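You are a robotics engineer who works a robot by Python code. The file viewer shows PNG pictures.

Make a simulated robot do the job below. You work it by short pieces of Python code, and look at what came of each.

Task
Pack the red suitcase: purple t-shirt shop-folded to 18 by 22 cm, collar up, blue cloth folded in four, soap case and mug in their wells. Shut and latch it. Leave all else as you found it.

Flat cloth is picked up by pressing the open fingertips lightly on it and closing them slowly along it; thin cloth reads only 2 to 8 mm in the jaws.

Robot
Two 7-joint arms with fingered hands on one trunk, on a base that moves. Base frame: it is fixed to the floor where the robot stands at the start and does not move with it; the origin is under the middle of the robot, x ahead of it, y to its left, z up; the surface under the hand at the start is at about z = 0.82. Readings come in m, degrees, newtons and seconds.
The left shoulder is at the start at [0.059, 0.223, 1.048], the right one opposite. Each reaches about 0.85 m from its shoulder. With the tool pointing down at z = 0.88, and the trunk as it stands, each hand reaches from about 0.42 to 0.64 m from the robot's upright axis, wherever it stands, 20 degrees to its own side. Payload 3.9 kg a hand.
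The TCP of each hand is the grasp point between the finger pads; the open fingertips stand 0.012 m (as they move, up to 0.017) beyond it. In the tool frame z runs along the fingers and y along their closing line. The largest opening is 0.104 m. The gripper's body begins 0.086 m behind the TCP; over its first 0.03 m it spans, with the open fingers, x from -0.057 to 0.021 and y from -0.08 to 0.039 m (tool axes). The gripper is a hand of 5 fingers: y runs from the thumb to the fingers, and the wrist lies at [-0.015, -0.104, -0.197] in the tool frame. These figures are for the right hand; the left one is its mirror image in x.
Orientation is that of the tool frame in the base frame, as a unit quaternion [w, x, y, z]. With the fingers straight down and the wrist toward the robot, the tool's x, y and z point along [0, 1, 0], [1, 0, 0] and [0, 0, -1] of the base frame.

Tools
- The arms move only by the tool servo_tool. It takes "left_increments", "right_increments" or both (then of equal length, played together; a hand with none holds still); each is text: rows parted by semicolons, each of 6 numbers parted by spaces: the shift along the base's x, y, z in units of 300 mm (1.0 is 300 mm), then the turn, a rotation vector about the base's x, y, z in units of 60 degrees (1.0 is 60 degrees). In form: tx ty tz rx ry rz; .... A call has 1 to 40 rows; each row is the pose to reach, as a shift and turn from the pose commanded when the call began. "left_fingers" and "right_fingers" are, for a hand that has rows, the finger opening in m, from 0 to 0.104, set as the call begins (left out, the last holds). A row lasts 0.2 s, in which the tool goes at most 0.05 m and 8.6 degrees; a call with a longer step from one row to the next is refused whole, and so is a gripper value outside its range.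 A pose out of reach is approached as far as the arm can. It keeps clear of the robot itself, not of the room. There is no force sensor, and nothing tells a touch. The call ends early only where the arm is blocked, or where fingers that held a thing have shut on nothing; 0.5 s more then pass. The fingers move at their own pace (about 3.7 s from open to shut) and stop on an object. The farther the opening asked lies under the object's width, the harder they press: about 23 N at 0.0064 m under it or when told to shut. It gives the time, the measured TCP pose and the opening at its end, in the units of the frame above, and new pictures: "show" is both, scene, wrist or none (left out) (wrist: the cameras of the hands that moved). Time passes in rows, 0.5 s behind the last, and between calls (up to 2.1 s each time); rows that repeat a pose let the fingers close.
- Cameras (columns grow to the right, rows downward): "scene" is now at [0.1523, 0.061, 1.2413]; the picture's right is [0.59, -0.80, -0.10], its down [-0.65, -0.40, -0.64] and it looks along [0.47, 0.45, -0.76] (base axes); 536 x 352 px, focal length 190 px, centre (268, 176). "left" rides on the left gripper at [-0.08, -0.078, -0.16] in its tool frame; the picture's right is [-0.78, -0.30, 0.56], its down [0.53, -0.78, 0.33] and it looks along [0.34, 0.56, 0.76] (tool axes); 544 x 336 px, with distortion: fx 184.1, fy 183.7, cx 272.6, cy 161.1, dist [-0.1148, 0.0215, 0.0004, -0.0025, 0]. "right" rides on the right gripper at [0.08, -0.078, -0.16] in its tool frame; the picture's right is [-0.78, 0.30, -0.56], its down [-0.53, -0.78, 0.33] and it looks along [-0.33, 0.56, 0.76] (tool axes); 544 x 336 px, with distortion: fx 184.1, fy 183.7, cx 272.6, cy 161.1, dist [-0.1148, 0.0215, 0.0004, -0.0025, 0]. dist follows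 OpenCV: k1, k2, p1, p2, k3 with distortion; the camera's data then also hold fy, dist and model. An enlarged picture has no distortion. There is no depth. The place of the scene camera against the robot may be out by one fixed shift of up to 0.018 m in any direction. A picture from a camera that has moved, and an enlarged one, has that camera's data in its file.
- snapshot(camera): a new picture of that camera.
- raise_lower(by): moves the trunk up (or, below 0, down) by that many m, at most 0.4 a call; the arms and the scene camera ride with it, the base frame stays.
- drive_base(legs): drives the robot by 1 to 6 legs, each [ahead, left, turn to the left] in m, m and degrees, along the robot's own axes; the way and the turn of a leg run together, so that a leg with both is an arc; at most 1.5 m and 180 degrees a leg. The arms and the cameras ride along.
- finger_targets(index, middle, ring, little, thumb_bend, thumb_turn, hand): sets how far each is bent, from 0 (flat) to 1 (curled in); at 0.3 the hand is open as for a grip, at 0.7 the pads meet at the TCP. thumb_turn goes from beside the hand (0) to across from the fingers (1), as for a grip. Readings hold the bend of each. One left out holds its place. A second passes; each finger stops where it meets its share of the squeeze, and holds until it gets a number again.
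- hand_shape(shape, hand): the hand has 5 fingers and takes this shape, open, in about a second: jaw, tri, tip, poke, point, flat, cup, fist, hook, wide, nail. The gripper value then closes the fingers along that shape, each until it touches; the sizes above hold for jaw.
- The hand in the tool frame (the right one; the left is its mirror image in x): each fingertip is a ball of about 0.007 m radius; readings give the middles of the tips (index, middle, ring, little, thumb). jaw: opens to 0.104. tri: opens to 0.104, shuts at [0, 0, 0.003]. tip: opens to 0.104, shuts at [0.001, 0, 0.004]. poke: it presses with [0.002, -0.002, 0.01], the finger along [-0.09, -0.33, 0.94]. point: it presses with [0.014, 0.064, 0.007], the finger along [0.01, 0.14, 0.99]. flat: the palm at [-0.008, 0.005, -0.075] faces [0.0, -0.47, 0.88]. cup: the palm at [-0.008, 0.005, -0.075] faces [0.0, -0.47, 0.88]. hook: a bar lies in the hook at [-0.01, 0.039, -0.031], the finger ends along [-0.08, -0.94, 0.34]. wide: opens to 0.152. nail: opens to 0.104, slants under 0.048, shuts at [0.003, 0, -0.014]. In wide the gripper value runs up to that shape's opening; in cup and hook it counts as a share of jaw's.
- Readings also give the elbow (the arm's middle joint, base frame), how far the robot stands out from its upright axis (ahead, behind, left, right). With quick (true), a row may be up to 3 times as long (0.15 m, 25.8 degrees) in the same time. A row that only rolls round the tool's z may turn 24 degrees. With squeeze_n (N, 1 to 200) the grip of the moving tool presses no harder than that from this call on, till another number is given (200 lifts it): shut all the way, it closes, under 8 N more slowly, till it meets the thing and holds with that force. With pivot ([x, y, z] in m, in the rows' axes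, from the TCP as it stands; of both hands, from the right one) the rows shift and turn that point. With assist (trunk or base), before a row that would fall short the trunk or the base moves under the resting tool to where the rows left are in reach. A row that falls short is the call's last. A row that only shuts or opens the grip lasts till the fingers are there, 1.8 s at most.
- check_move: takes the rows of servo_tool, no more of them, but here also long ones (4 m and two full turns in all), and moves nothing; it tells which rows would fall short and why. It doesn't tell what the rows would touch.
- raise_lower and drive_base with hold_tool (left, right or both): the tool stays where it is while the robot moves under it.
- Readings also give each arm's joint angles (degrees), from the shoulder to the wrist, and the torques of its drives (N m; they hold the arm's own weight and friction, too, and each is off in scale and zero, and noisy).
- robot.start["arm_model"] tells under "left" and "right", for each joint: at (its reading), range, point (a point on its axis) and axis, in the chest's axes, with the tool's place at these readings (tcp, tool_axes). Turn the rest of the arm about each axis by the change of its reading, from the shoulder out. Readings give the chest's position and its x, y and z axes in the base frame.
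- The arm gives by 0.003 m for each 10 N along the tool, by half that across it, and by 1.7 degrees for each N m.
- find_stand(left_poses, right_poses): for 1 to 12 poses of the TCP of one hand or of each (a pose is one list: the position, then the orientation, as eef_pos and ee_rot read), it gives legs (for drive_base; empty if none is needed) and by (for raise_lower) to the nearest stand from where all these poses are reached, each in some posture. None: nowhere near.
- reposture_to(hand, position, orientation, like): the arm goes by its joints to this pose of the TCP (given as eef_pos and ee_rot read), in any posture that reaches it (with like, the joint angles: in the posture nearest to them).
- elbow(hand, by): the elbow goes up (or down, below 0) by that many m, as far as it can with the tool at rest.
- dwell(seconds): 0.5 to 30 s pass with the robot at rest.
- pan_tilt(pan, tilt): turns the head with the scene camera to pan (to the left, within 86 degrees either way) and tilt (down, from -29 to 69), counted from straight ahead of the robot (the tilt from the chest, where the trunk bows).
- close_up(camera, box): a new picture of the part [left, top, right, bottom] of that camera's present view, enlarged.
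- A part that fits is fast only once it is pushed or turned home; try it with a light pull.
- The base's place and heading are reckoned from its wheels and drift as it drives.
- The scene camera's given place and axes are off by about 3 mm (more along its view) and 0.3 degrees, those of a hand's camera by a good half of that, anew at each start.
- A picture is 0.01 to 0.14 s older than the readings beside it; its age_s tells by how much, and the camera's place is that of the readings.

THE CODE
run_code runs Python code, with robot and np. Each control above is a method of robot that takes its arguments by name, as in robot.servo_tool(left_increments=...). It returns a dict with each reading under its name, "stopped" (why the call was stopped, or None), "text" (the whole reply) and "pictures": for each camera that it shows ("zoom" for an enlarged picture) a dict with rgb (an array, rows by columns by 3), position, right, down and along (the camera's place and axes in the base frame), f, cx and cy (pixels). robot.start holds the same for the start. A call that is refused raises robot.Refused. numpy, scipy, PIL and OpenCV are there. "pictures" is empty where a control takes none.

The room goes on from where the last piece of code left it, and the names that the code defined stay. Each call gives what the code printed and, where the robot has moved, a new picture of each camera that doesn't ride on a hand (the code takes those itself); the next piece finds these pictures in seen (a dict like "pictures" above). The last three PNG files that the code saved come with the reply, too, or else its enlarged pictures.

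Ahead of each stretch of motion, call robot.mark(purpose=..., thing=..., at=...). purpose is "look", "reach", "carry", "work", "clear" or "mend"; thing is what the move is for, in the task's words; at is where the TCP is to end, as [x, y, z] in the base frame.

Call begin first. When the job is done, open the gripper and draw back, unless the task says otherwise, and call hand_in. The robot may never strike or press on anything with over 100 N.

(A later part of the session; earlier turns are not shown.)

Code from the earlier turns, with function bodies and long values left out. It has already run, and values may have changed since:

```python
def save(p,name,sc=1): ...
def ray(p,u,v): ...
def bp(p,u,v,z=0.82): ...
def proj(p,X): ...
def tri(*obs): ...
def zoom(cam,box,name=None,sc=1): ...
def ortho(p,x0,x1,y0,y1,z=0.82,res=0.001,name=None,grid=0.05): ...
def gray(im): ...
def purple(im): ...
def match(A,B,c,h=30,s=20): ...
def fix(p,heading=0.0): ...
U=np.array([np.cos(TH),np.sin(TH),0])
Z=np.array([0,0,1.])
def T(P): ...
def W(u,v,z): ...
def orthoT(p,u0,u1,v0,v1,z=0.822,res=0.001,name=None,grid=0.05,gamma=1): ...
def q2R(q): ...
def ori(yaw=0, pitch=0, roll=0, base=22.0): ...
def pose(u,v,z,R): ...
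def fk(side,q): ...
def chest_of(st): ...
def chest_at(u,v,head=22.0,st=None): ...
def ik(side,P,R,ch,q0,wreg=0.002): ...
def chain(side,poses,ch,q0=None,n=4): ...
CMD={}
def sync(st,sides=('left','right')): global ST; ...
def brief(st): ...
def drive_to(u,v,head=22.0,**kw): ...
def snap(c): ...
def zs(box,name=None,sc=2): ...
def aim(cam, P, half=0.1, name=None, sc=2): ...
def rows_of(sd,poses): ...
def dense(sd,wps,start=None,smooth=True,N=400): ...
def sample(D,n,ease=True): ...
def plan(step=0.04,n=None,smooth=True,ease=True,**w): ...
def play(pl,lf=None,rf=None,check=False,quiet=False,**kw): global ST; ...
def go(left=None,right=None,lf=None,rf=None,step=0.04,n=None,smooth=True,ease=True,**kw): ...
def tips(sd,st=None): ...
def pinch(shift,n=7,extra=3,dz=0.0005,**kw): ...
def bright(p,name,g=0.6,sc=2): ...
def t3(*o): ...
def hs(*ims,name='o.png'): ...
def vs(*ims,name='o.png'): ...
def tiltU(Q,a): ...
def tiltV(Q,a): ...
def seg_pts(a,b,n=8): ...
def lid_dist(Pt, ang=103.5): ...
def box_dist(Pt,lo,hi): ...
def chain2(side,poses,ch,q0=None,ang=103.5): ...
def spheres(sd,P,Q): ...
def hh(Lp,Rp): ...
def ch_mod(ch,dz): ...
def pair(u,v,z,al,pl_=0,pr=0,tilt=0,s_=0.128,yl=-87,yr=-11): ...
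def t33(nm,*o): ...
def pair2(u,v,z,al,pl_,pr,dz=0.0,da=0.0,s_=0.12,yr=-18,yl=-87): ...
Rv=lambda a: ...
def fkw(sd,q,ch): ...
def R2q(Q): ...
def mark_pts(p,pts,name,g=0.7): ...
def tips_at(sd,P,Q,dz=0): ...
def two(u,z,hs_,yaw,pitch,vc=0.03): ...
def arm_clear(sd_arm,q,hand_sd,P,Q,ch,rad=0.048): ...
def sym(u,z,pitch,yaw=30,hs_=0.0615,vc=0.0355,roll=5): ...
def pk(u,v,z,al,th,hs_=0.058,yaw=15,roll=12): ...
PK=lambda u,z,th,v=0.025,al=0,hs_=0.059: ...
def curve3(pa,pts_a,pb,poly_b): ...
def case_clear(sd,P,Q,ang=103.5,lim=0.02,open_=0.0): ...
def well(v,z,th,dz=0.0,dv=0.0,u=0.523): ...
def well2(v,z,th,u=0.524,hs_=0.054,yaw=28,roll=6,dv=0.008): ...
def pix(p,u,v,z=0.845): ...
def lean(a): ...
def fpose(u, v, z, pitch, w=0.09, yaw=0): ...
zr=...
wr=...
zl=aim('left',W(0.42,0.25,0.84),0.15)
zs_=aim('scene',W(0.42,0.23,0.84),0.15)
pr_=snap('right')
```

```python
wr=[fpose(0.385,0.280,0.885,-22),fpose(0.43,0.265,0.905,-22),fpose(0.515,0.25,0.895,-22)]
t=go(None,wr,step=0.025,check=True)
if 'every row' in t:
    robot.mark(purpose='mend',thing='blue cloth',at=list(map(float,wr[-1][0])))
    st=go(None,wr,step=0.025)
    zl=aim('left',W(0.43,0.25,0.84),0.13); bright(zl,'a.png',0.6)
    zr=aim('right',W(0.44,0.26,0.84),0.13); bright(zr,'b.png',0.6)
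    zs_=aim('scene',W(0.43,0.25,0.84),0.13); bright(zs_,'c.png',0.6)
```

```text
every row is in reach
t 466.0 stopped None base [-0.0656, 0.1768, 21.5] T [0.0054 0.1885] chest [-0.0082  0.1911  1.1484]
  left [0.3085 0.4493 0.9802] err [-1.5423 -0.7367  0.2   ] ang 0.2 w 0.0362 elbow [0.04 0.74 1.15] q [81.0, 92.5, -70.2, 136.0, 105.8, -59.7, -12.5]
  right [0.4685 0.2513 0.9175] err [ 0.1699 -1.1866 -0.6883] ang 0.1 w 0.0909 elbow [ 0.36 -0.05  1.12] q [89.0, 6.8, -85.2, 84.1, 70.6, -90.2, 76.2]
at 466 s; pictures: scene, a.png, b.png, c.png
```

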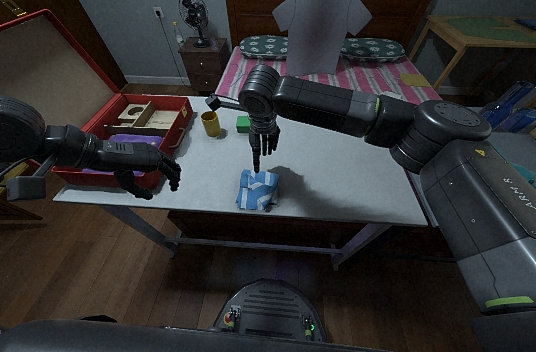

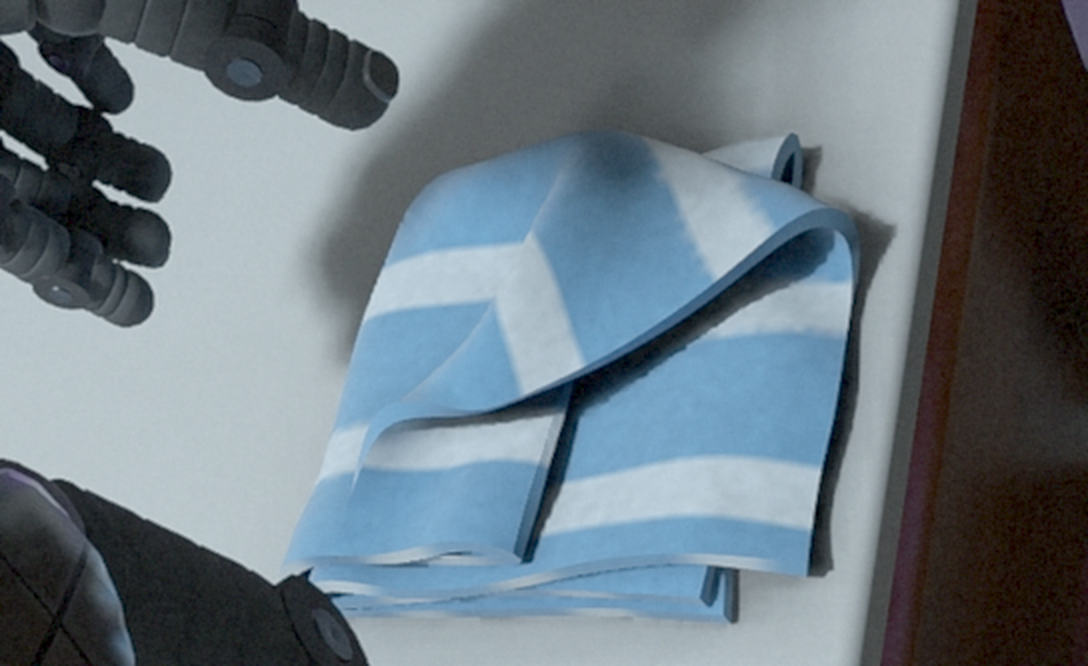

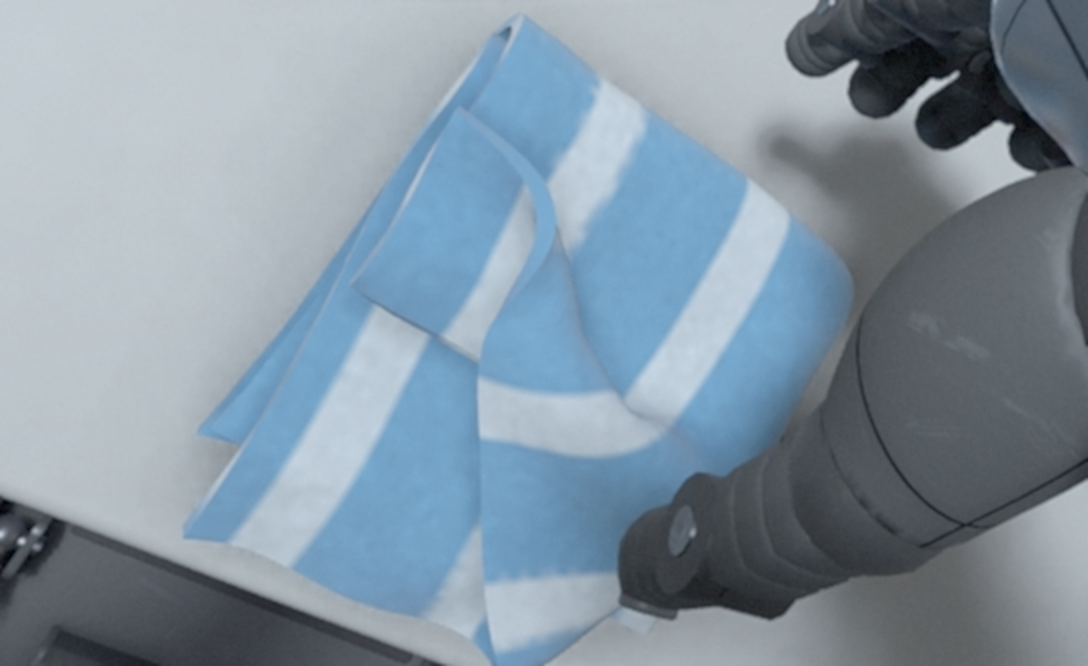

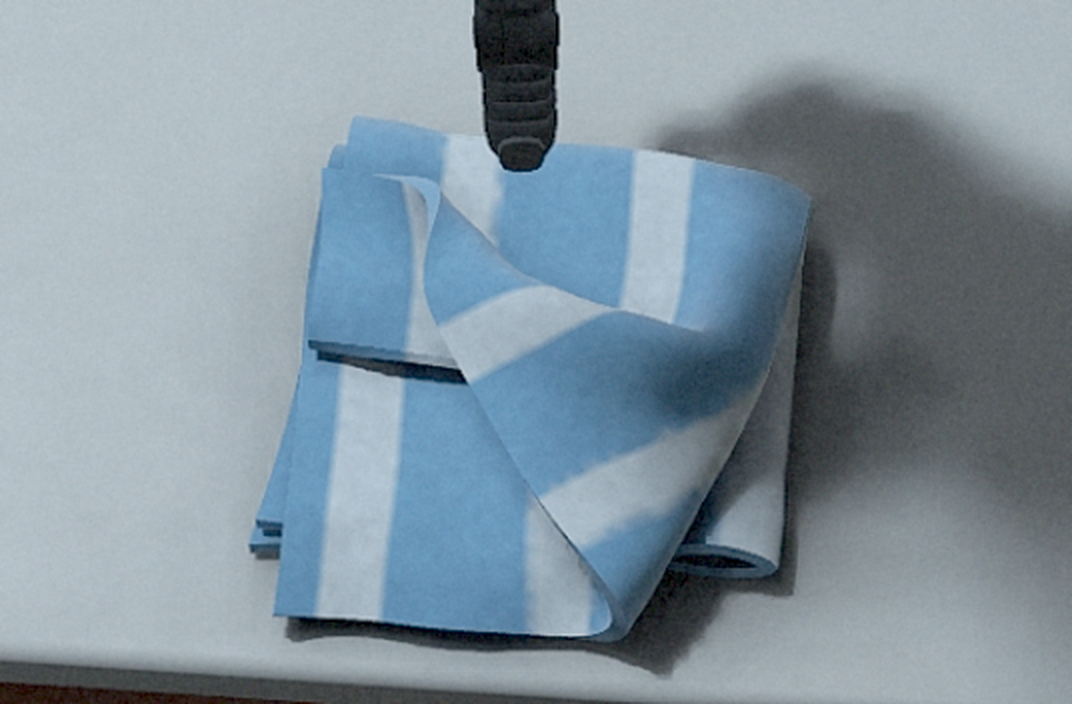

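```python
poly=[(338,560),(352,490),(362,450),(385,420),(430,416),(480,410),(520,396),(580,372),(715,285),(780,235),(830,215)]
curve3(zr,[(463,112),(485,128),(505,145),(535,180),(546,215),(535,262),(502,312),(480,370),(481,440),(485,580)],zl,poly)
print('crease left');t3((zl,522,560),(zr,353,285))
print('inner near-left');t3((zl,807,575),(zr,184,538));t3((zs_,274,615),(zr,184,538))
print('bottom near-left');t3((zl,735,620),(zr,198,433))
print('apex left');t3((zl,283,570),(zr,520,15))
print('valley');t3((zl,497,298),(zr,622,400));t3((zl,527,240),(zr,667,428))
```

```text
(463, 112) [0.469 0.309 0.847] 0.0
(485, 128) [0.468 0.303 0.849] 0.0001
(505, 145) [0.467 0.297 0.85 ] 0.0001
(535, 180) [0.464 0.287 0.855] 0.0
(546, 215) [0.458 0.281 0.858] 0.0
(535, 262) [0.447 0.277 0.856] 0.0
(502, 312) [0.434 0.278 0.857] 0.0
(480, 370) [0.421 0.275 0.856] 0.0001
(481, 440) [0.407 0.265 0.85 ] 0.0001
(485, 580) [0.379 0.246 0.849] 0.0
crease left
[0.4224 0.3071 0.8378] [0.0001 0.0001]
inner near-left
[0.3561 0.3074 0.826 ] [0.0009 0.0009]
[0.3584 0.3054 0.8317] [0.0018 0.0018]
bottom near-left
[0.3748 0.3161 0.8198] [0.0004 0.0004]
apex left
[0.496  0.3075 0.8371] [0.0017 0.0017]
valley
[0.4308 0.2457 0.8588] [0.0029 0.0029]
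[0.4289 0.2293 0.8554] [0.0015 0.0015]
at 466 s; pictures: none, as the robot has not moved
```

```python
wr=[fpose(0.505,0.270,0.880,-24,0.05),fpose(0.490,0.286,0.858,-25,0.03),fpose(0.483,0.287,0.850,-25,0.03)]
robot.mark(purpose='mend',thing='blue cloth',at=list(map(float,W(0.45,0.29,0.854))))
st=go(None,wr,rf=0.03,n=12)
print(tips('right'))
zl=aim('left',W(0.45,0.28,0.85),0.08); bright(zl,'a.png',0.6)
zr=aim('right',W(0.46,0.29,0.85),0.08); bright(zr,'b.png',0.6)
```

```text
t 468.7 stopped None base [-0.0656, 0.1768, 21.5] T [0.0054 0.1885] chest [-0.0082  0.1913  1.1484]
  left [0.3084 0.4492 0.9803] err [-1.5798 -0.8294  0.3   ] ang 0.2 w 0.0362 elbow [0.04 0.74 1.15] q [81.0, 92.5, -70.2, 136.0, 105.8, -59.7, -12.4]
  right [0.4641 0.288  0.8629] err [-0.6636 -1.4778 -0.0228] ang 0.3 w 0.0294 elbow [ 0.35 -0.01  1.09] q [83.6, -0.3, -87.5, 74.6, 68.4, -86.8, 74.6]
[[0.4825 0.2939 0.8497]
 [0.4822 0.2777 0.8499]
 [0.4849 0.2601 0.8522]
 [0.4911 0.2441 0.8632]
 [0.4416 0.2874 0.8701]]
at 469 s; pictures: scene, a.png, b.png
```

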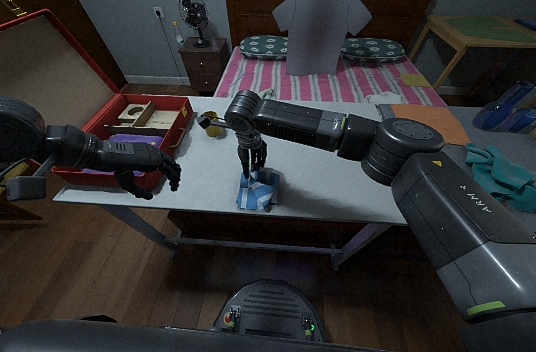

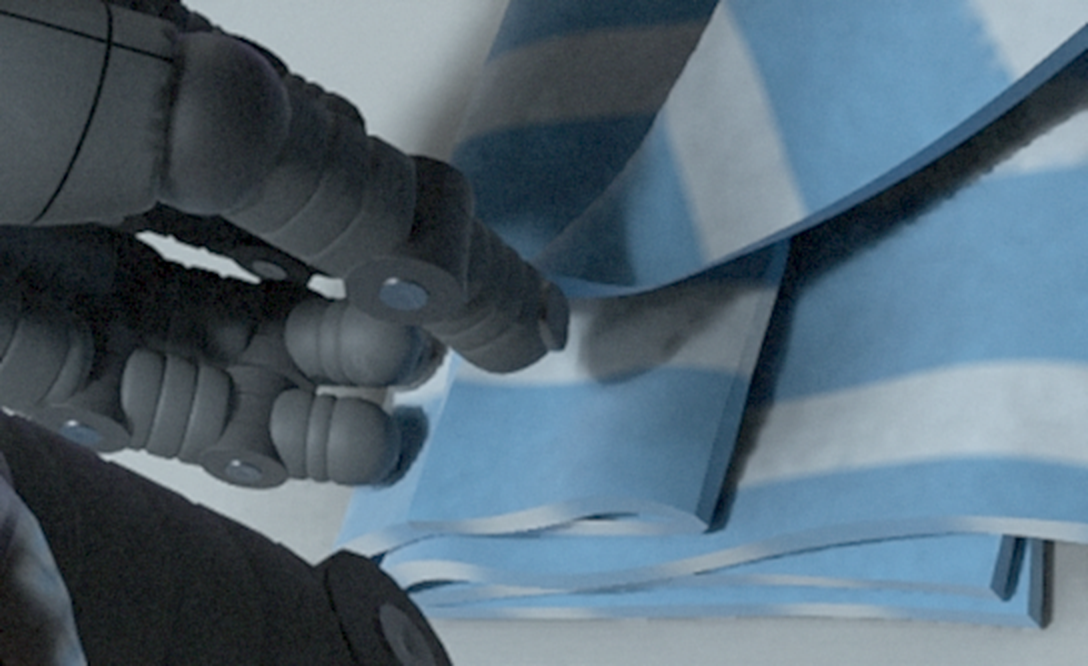

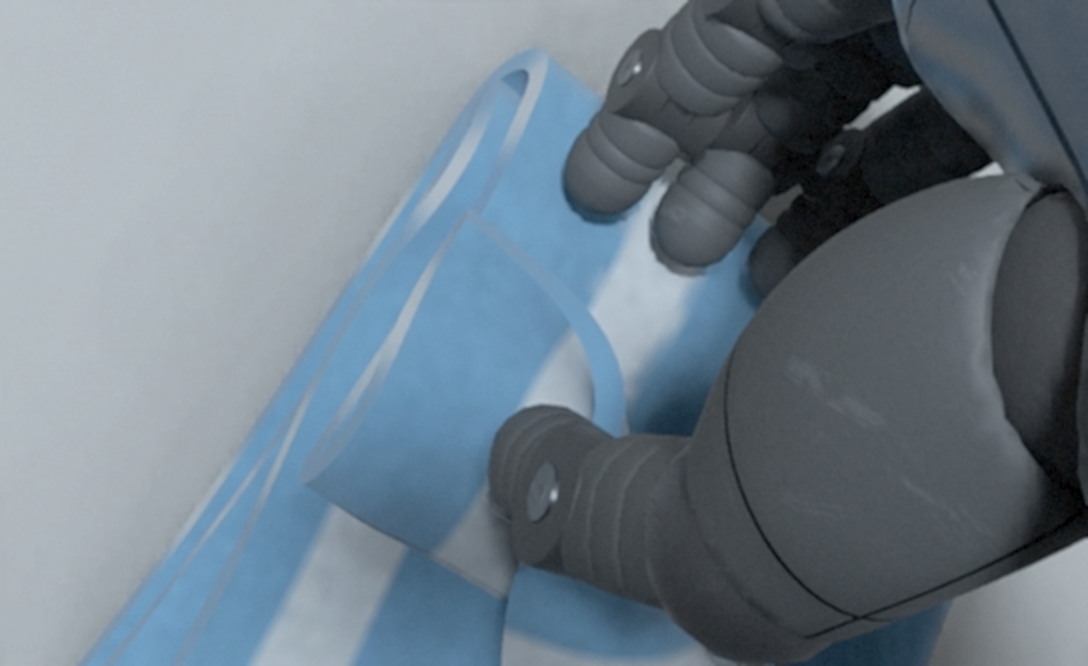

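```python
P,Q=CMD['right']
tgt=W(0.451,0.290,0.8535)
rows=[(P+(tgt-P)*np.array(f),Q) for f in (0.3,0.5,0.68,0.82,0.92,1,1,1)]
st=play({'right':rows},rf=0.0)
print(tips('right'))
zr=aim('right',W(0.45,0.29,0.85),0.08); bright(zr,'a.png',0.6)
st=go(None,[(W(0.445,0.290,0.868),ori(0,-20)),(W(0.432,0.290,0.876),ori(0,-10))],n=5)
zl=aim('left',W(0.43,0.27,0.85),0.11); bright(zl,'b.png',0.6)
zr=aim('right',W(0.43,0.28,0.85),0.11); bright(zr,'c.png',0.6)
```

```text
t 470.6 stopped None base [-0.0656, 0.1768, 21.5] T [0.0054 0.1885] chest [-0.0083  0.1914  1.1484]
  left [0.3084 0.4493 0.9803] err [-1.635  -0.6992  0.3   ] ang 0.2 w 0.0362 elbow [0.04 0.74 1.15] q [81.0, 92.5, -70.2, 136.0, 105.8, -59.7, -12.4]
  right [0.4506 0.2886 0.8539] err [-0.3728 -1.3926  0.4   ] ang 0.4 w 0.0 elbow [ 0.35 -0.02  1.08] q [82.5, 0.3, -88.1, 77.5, 67.4, -86.9, 77.1]
[[0.4521 0.2943 0.8491]
 [0.4515 0.2761 0.8491]
 [0.4488 0.2609 0.8546]
 [0.4583 0.2465 0.8632]
 [0.4441 0.2877 0.8528]]
t 472.0 stopped None base [-0.0656, 0.1768, 21.5] T [0.0054 0.1885] chest [-0.0085  0.1914  1.1485]
  left [0.3083 0.4493 0.9802] err [-1.7277 -0.6617  0.2   ] ang 0.2 w 0.0362 elbow [0.04 0.74 1.15] q [81.0, 92.5, -70.2, 136.0, 105.8, -59.7, -12.4]
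  right [0.4318 0.2887 0.8758] err [-0.2208 -1.3273 -0.2   ] ang 0.3 w 0.0 elbow [ 0.36 -0.03  1.1 ] q [86.2, 2.6, -92.7, 94.8, 55.5, -89.0, 92.9]
at 472 s; pictures: scene, a.png, b.png, c.png
```

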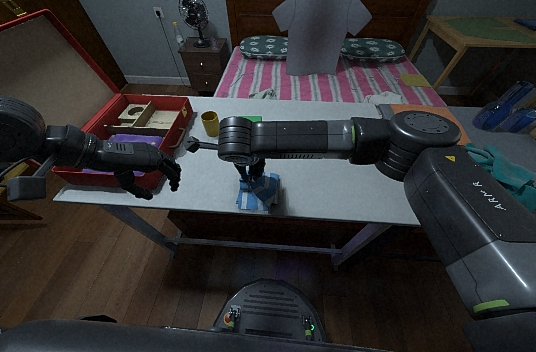

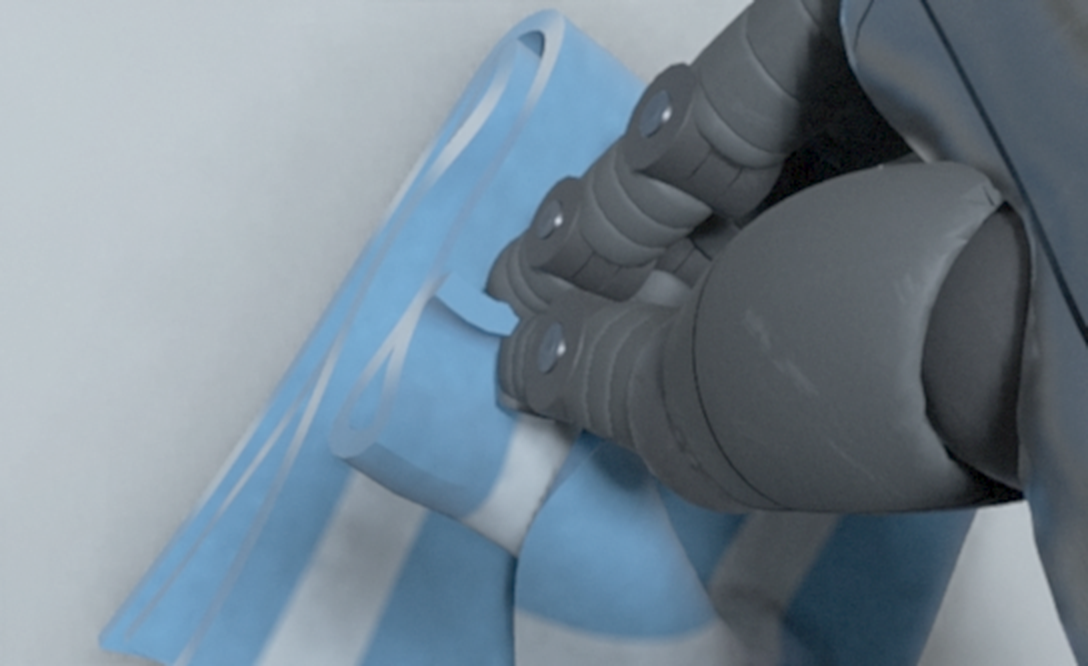

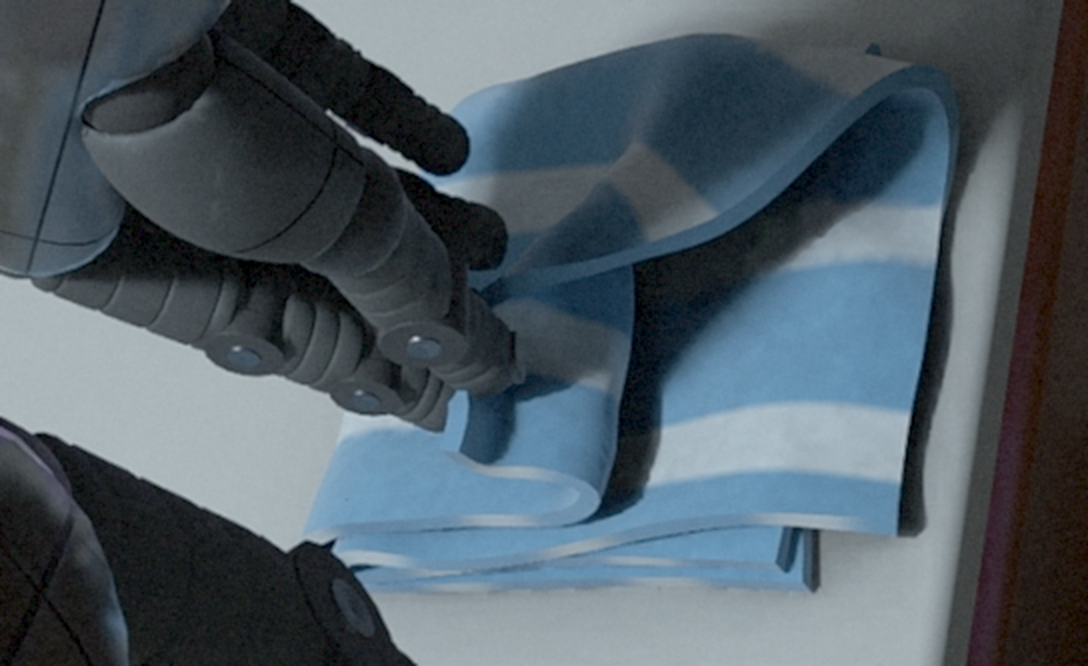

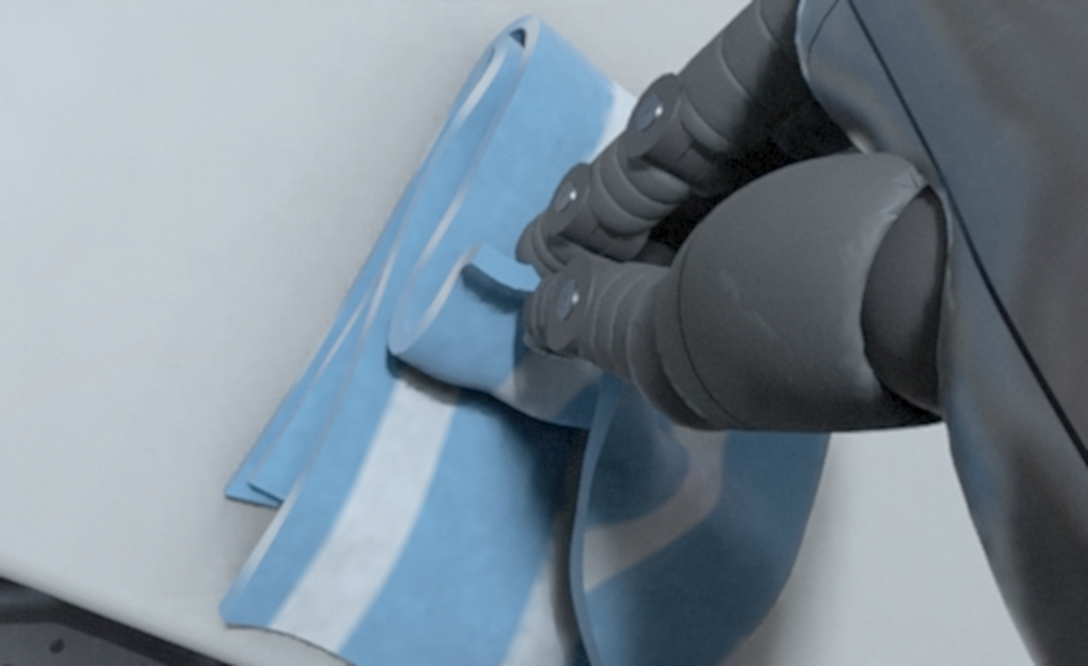

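```python
wr=[(W(0.412,0.289,0.878),ori(0,0)),(W(0.395,0.287,0.870),ori(0,10)),(W(0.386,0.286,0.860),ori(0,15))]
print([hh(CMD['left'],w) for w in wr])
t=go(None,wr,step=0.012,check=True)
if 'every row' in t and min(hh(CMD['left'],w)[0] for w in wr)>0.01:
    robot.mark(purpose='mend',thing='blue cloth',at=list(map(float,wr[-1][0])))
    st=go(None,wr,step=0.012)
    zl=aim('left',W(0.42,0.26,0.85),0.12); bright(zl,'a.png',0.6)
    zr=aim('right',W(0.41,0.27,0.85),0.12); bright(zr,'b.png',0.6)
    zs_=aim('scene',W(0.42,0.25,0.84),0.13); bright(zs_,'c.png',0.6)
```

```text
[(np.float64(0.018), np.int64(4), np.int64(13)), (np.float64(0.037), np.int64(2), np.int64(13)), (np.float64(0.052), np.int64(0), np.int64(13))]
every row is in reach
t 475.7 stopped None base [-0.0656, 0.1768, 21.5] T [0.0054 0.1885] chest [-0.0089  0.1914  1.1486]
  left [0.3079 0.4493 0.9804] err [-2.0808 -0.7348  0.4   ] ang 0.2 w 0.0362 elbow [0.04 0.74 1.15] q [81.0, 92.5, -70.2, 136.0, 105.7, -59.7, -12.4]
  right [0.3857 0.2847 0.8598] err [-0.2501 -1.2717 -0.2   ] ang 0.4 w 0.0 elbow [ 0.35 -0.01  1.08] q [82.7, -1.6, -105.5, 112.4, 27.6, -103.8, 114.6]
at 476 s; pictures: scene, a.png, b.png, c.png
```

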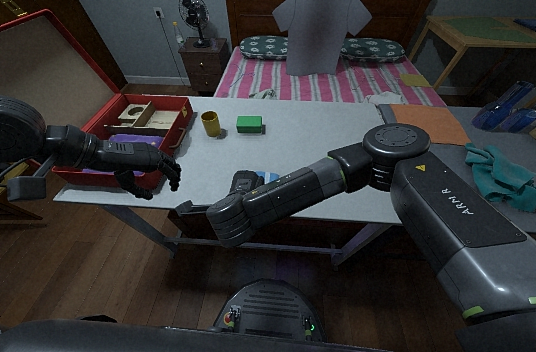

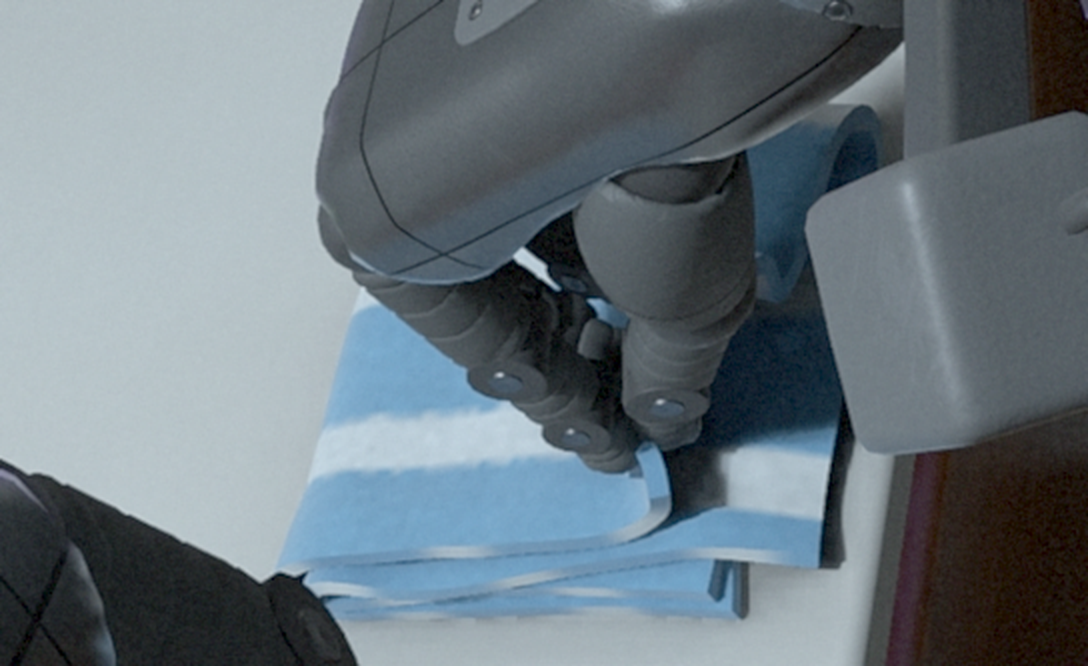

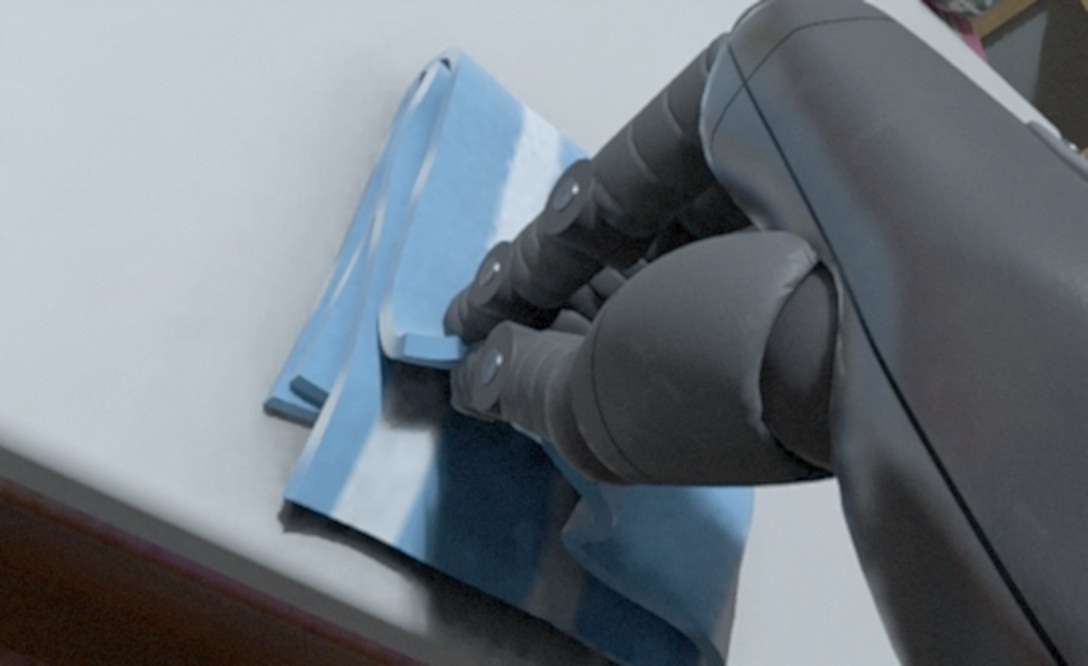

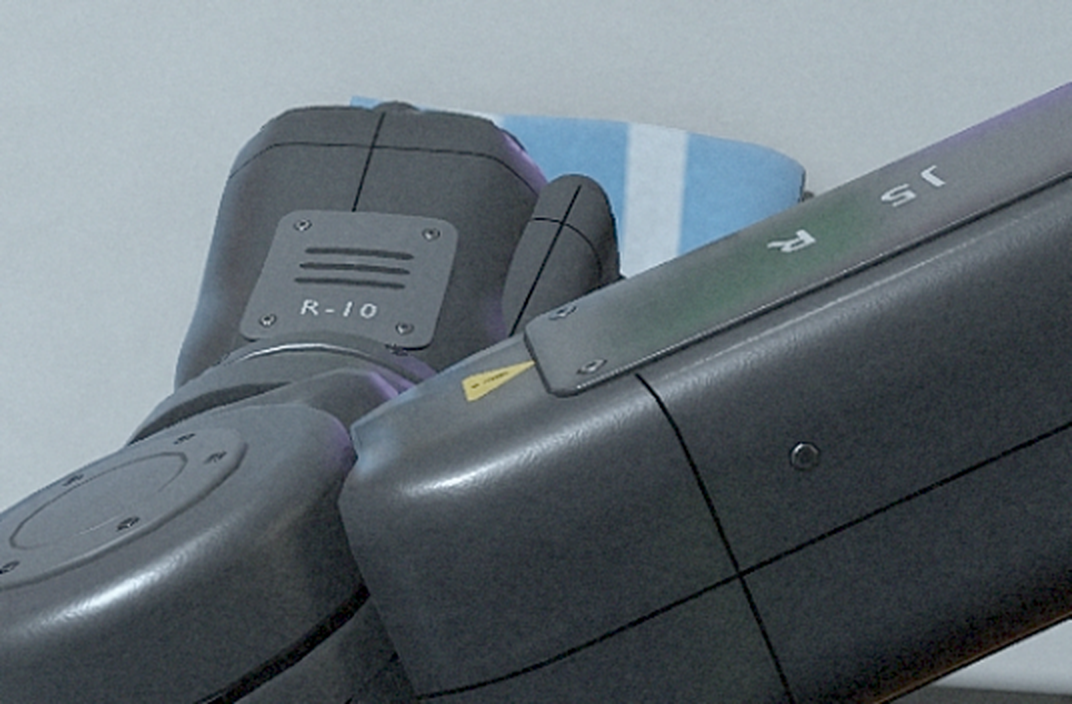

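```python
P,Q=CMD['right']
robot.mark(purpose='clear',thing='blue cloth',at=list(map(float,W(0.40,0.26,0.90))))
rows=[(P+(0.003*Z-0.006*U)*min(1,(i+1)/4),Q) for i in range(4)]
st=play({'right':rows},rf=0.04,quiet=True)
st=go(None,[(W(0.372,0.282,0.882),ori(0,8)),(W(0.395,0.262,0.90),ori(0,-5))],n=6)
zl=aim('left',W(0.42,0.25,0.84),0.13); bright(zl,'a.png',0.6)
pr_=snap('right');orthoT(pr_,0.32,0.54,0.12,0.36,z=0.832,res=0.0004,name='b.png',grid=0.02,gamma=0.7)
zs_=aim('scene',W(0.42,0.25,0.84),0.13); bright(zs_,'c.png',0.6)
```

```text
t 478.8 stopped None base [-0.0656, 0.1768, 21.5] T [0.0054 0.1885] chest [-0.0086  0.1912  1.1479]
  left [0.3081 0.4494 0.9803] err [-1.9132 -0.5868  0.3   ] ang 0.2 w 0.0362 elbow [0.04 0.74 1.15] q [81.1, 92.6, -70.1, 136.0, 105.9, -59.8, -12.5]
  right [0.3949 0.2603 0.9005] err [-0.1241 -1.6667  0.5   ] ang 0.2 w 0.04 elbow [ 0.35 -0.06  1.08] q [81.2, 7.0, -86.3, 110.1, 47.2, -101.3, 96.7]
at 479 s; pictures: scene, a.png, b.png, c.png
```

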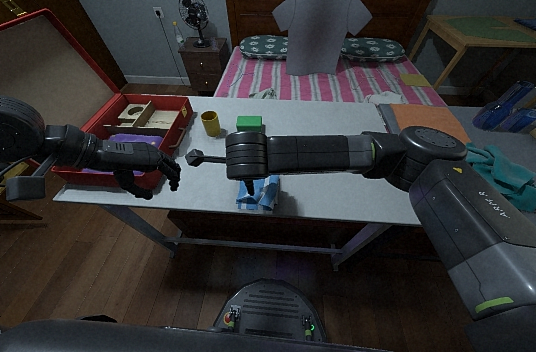

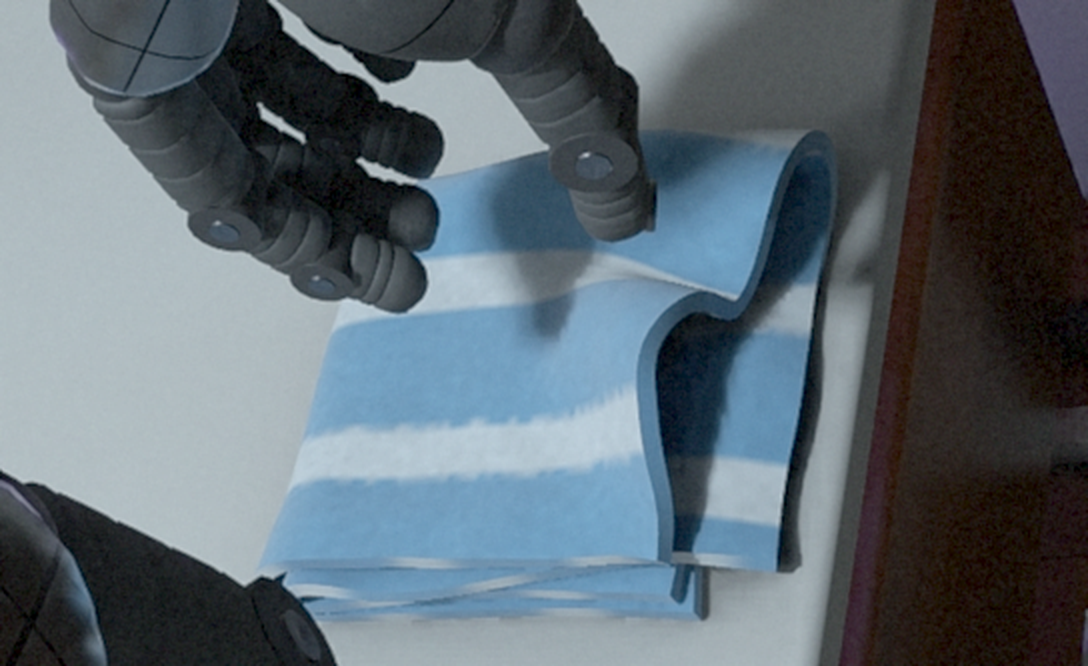

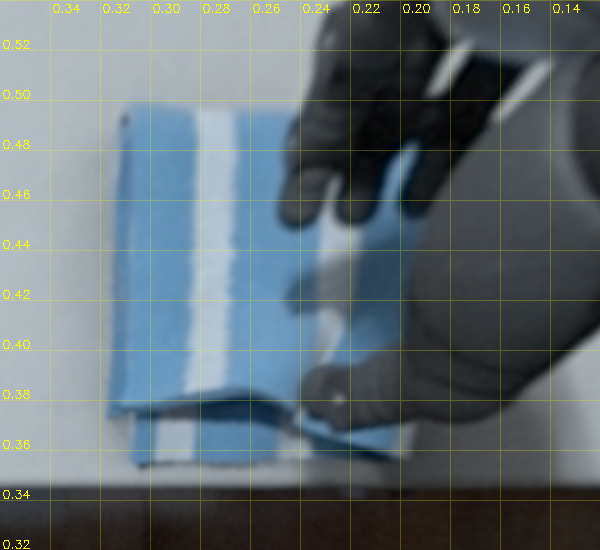

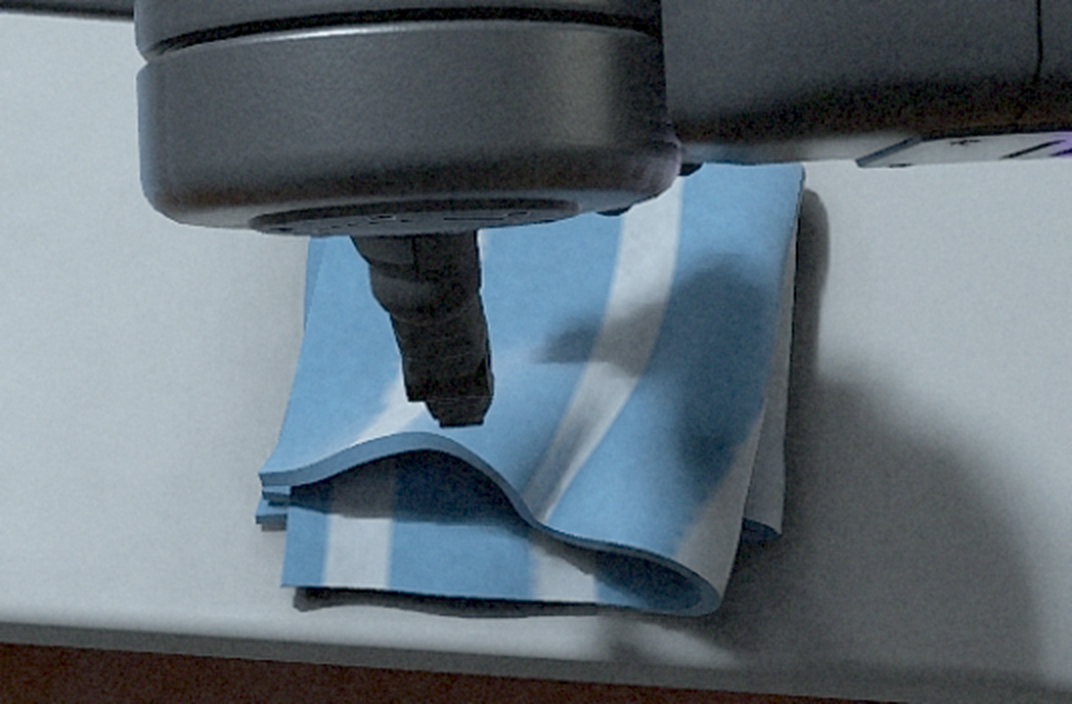

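```python
w1=[fpose(0.47,0.258,0.885,-15,0.06),fpose(0.512,0.257,0.862,-22,0.08),fpose(0.512,0.257,0.8305,-22,0.09)]
w2=[fpose(0.443,0.257,0.8305,-22,0.09)]
t=go(None,w1+w2,step=0.02,check=True)
if 'every row' in t:
    robot.mark(purpose='reach',thing='blue cloth',at=list(map(float,w1[-1][0])))
    st=go(None,w1,rf=0.09,n=9)
    print(tips('right'))
    robot.mark(purpose='work',thing='blue cloth',at=list(map(float,w2[-1][0])))
    st=go(None,w2,n=7)
    print(tips('right'))
    zl=aim('left',W(0.37,0.25,0.83),0.13); bright(zl,'a.png',0.6)
    pr_=snap('right');orthoT(pr_,0.26,0.48,0.12,0.36,z=0.826,res=0.0004,name='b.png',grid=0.02,gamma=0.7)
    zs_=aim('scene',W(0.37,0.25,0.83),0.13); bright(zs_,'c.png',0.6)
```

```text
every row is in reach
t 480.9 stopped None base [-0.0656, 0.1768, 21.5] T [0.0054 0.1885] chest [-0.0084  0.1911  1.1492]
  left [0.3084 0.4492 0.9803] err [-1.5798 -0.8294  0.3   ] ang 0.2 w 0.0362 elbow [0.04 0.74 1.15] q [80.9, 92.5, -70.3, 135.9, 105.7, -59.6, -12.5]
  right [0.4656 0.258  0.8532] err [ 0.3517 -1.5474 -0.4883] ang 0.3 w 0.0915 elbow [ 0.35 -0.05  1.06] q [77.6, 5.1, -82.1, 82.1, 59.1, -90.1, 74.4]
[[0.512  0.2636 0.8301]
 [0.5121 0.2466 0.8299]
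 [0.5143 0.2304 0.834 ]
 [0.5197 0.2148 0.848 ]
 [0.416  0.2577 0.8702]]
t 482.9 stopped None base [-0.0656, 0.1768, 21.5] T [0.0054 0.1885] chest [-0.0083  0.191   1.1478]
  left [0.3082 0.4492 0.9803] err [-1.7652 -0.7545  0.3   ] ang 0.2 w 0.0362 elbow [0.04 0.74 1.15] q [81.1, 92.6, -70.1, 136.0, 105.9, -59.8, -12.4]
  right [0.3969 0.2575 0.8536] err [ 0.5681 -2.0147 -0.0883] ang 0.2 w 0.0915 elbow [ 0.34 -0.06  1.05] q [76.2, 7.6, -83.6, 97.5, 58.4, -95.3, 86.2]
[[0.4433 0.263  0.8306]
 [0.4433 0.246  0.8304]
 [0.4455 0.2299 0.8345]
 [0.4509 0.2142 0.8484]
 [0.3471 0.2573 0.8705]]
at 483 s; pictures: scene, a.png, b.png, c.png
```

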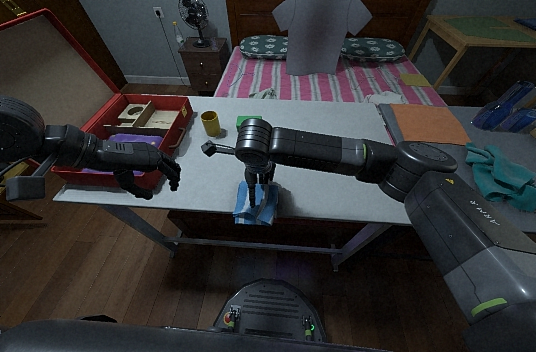

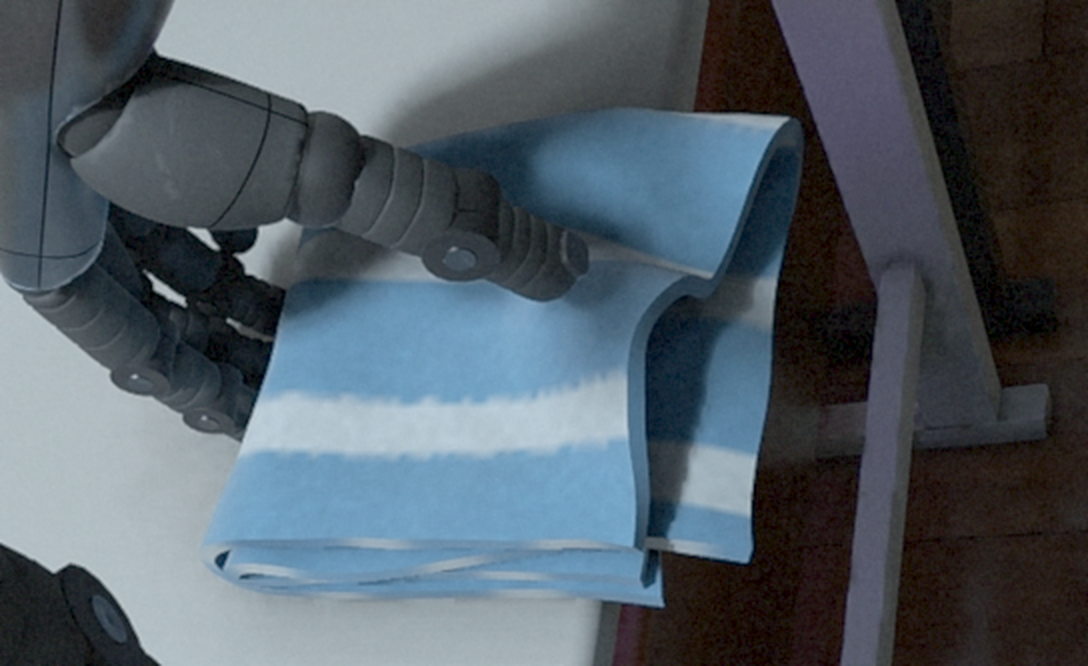

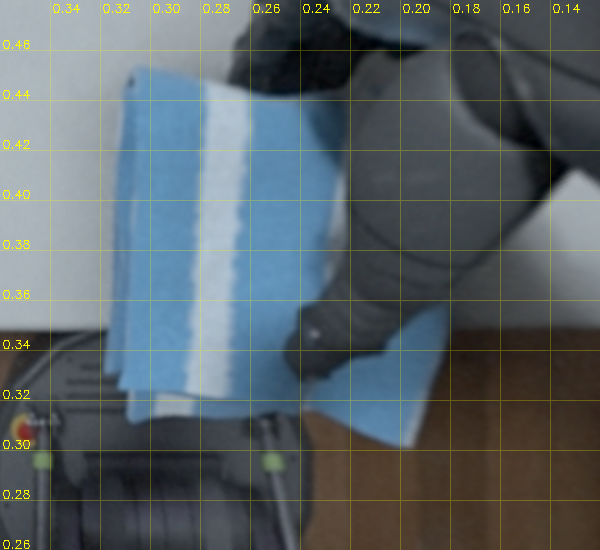

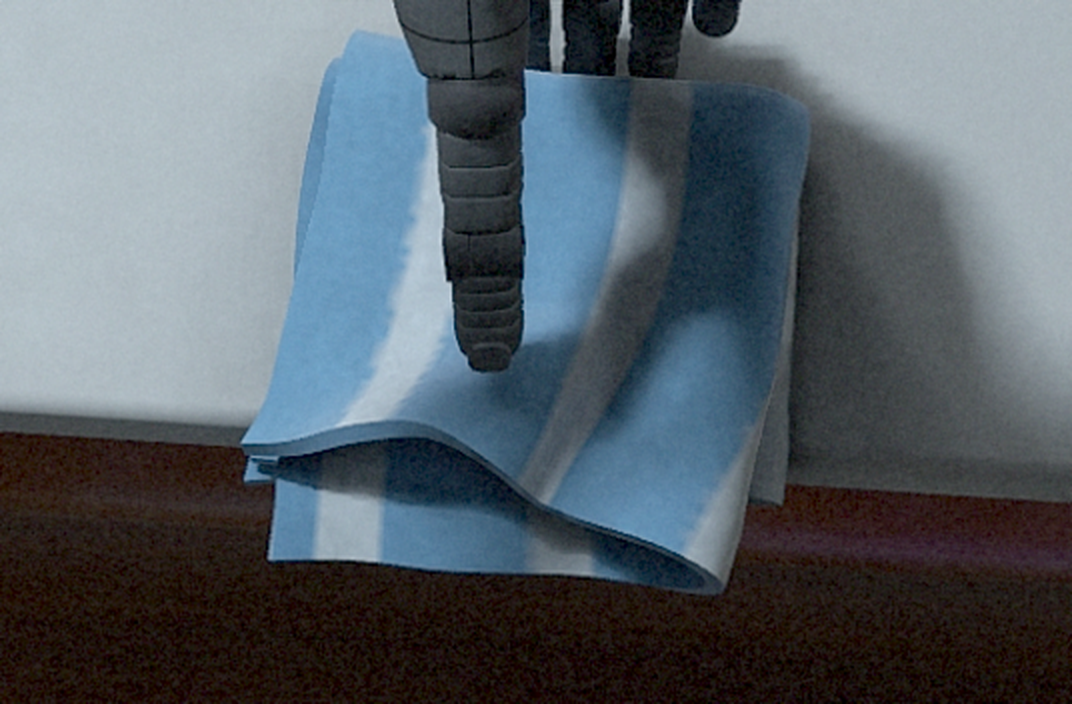

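```python
st=go(None,[fpose(0.424,0.257,0.8310,-16,0.09)],n=4,quiet=True)
zl=aim('left',W(0.36,0.25,0.83),0.13); bright(zl,'a.png',0.6)
pr_=snap('right');orthoT(pr_,0.26,0.48,0.12,0.36,z=0.826,res=0.0004,name='b.png',grid=0.02,gamma=0.7)
print(tips('right'))
```

```text
[[0.4244 0.2634 0.8316]
 [0.4245 0.2464 0.8315]
 [0.4263 0.2302 0.8358]
 [0.4301 0.2146 0.8503]
 [0.3245 0.2576 0.8607]]
at 484 s; pictures: scene, a.png, b.png
```

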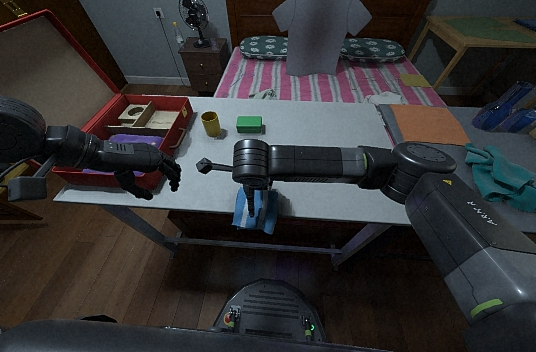

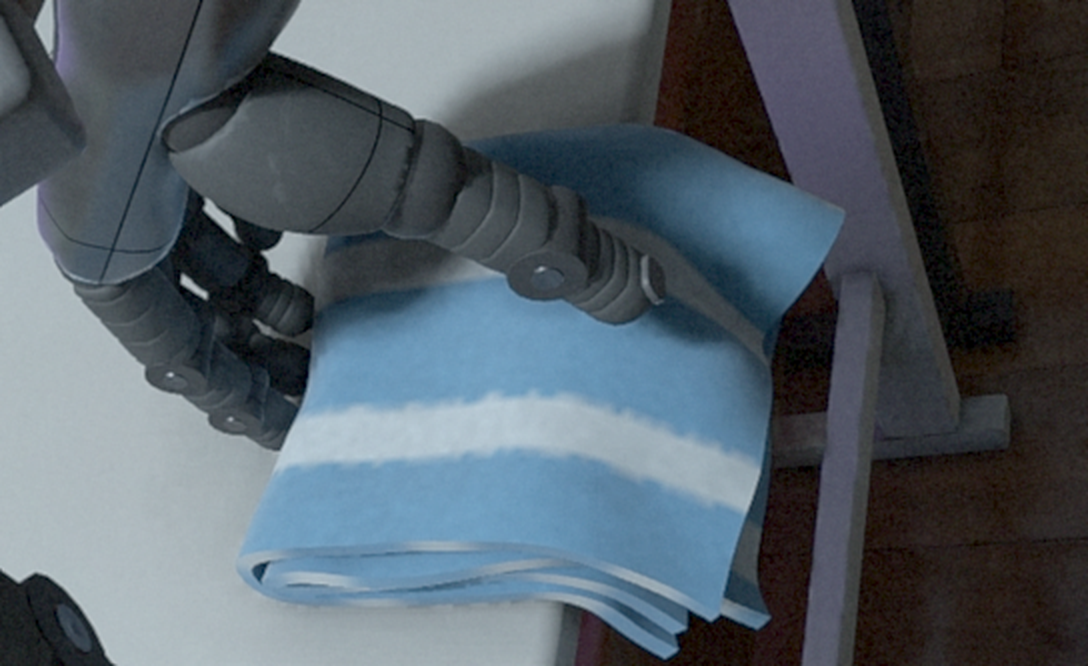

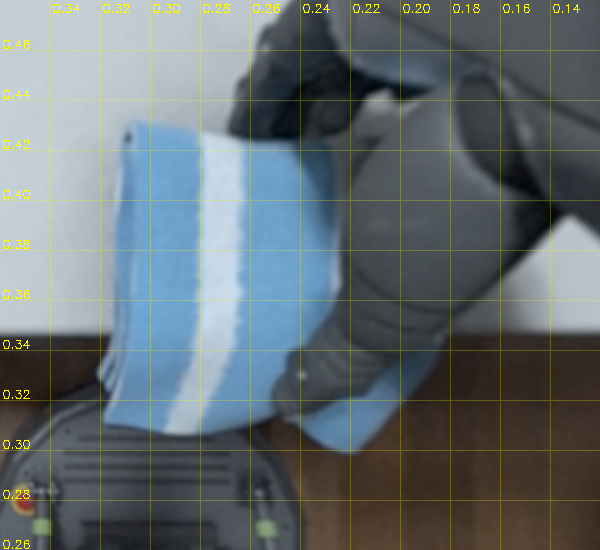

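```python
rows=[]
for i in range(1,15):
    w=max(0.026,0.0915-0.0056*(i+1.3))
    pt=np.interp(i,[0,6,10,14],[-16,-22,-22,-9])
    rows.append(fpose(0.4255,0.257,0.8305,pt,w))
robot.mark(purpose='reach',thing='blue cloth',at=list(map(float,rows[-1][0])))
st=play({'right':rows},rf=0.026)
print(tips('right'))
zl=aim('left',W(0.38,0.25,0.83),0.11); bright(zl,'a.png',0.6)
zr=aim('right',W(0.39,0.27,0.83),0.11); bright(zr,'b.png',0.6)
```

```text
t 487.5 stopped None base [-0.0656, 0.1768, 21.5] T [0.0054 0.1885] chest [-0.0091  0.191   1.1489]
  left [0.3078 0.4491 0.9803] err [-2.1557 -0.9202  0.3   ] ang 0.2 w 0.0362 elbow [0.04 0.74 1.15] q [80.9, 92.5, -70.3, 135.9, 105.7, -59.6, -12.5]
  right [0.4066 0.2579 0.8392] err [ 0.2314 -1.6399  1.6206] ang 0.5 w 0.0102 elbow [ 0.34 -0.06  1.05] q [76.1, 7.9, -90.1, 103.3, 45.0, -93.6, 93.4]
[[0.4145 0.2643 0.835 ]
 [0.4141 0.2468 0.8341]
 [0.4097 0.2308 0.8377]
 [0.4139 0.2162 0.8506]
 [0.3908 0.257  0.8389]]
at 488 s; pictures: scene, a.png, b.png
```

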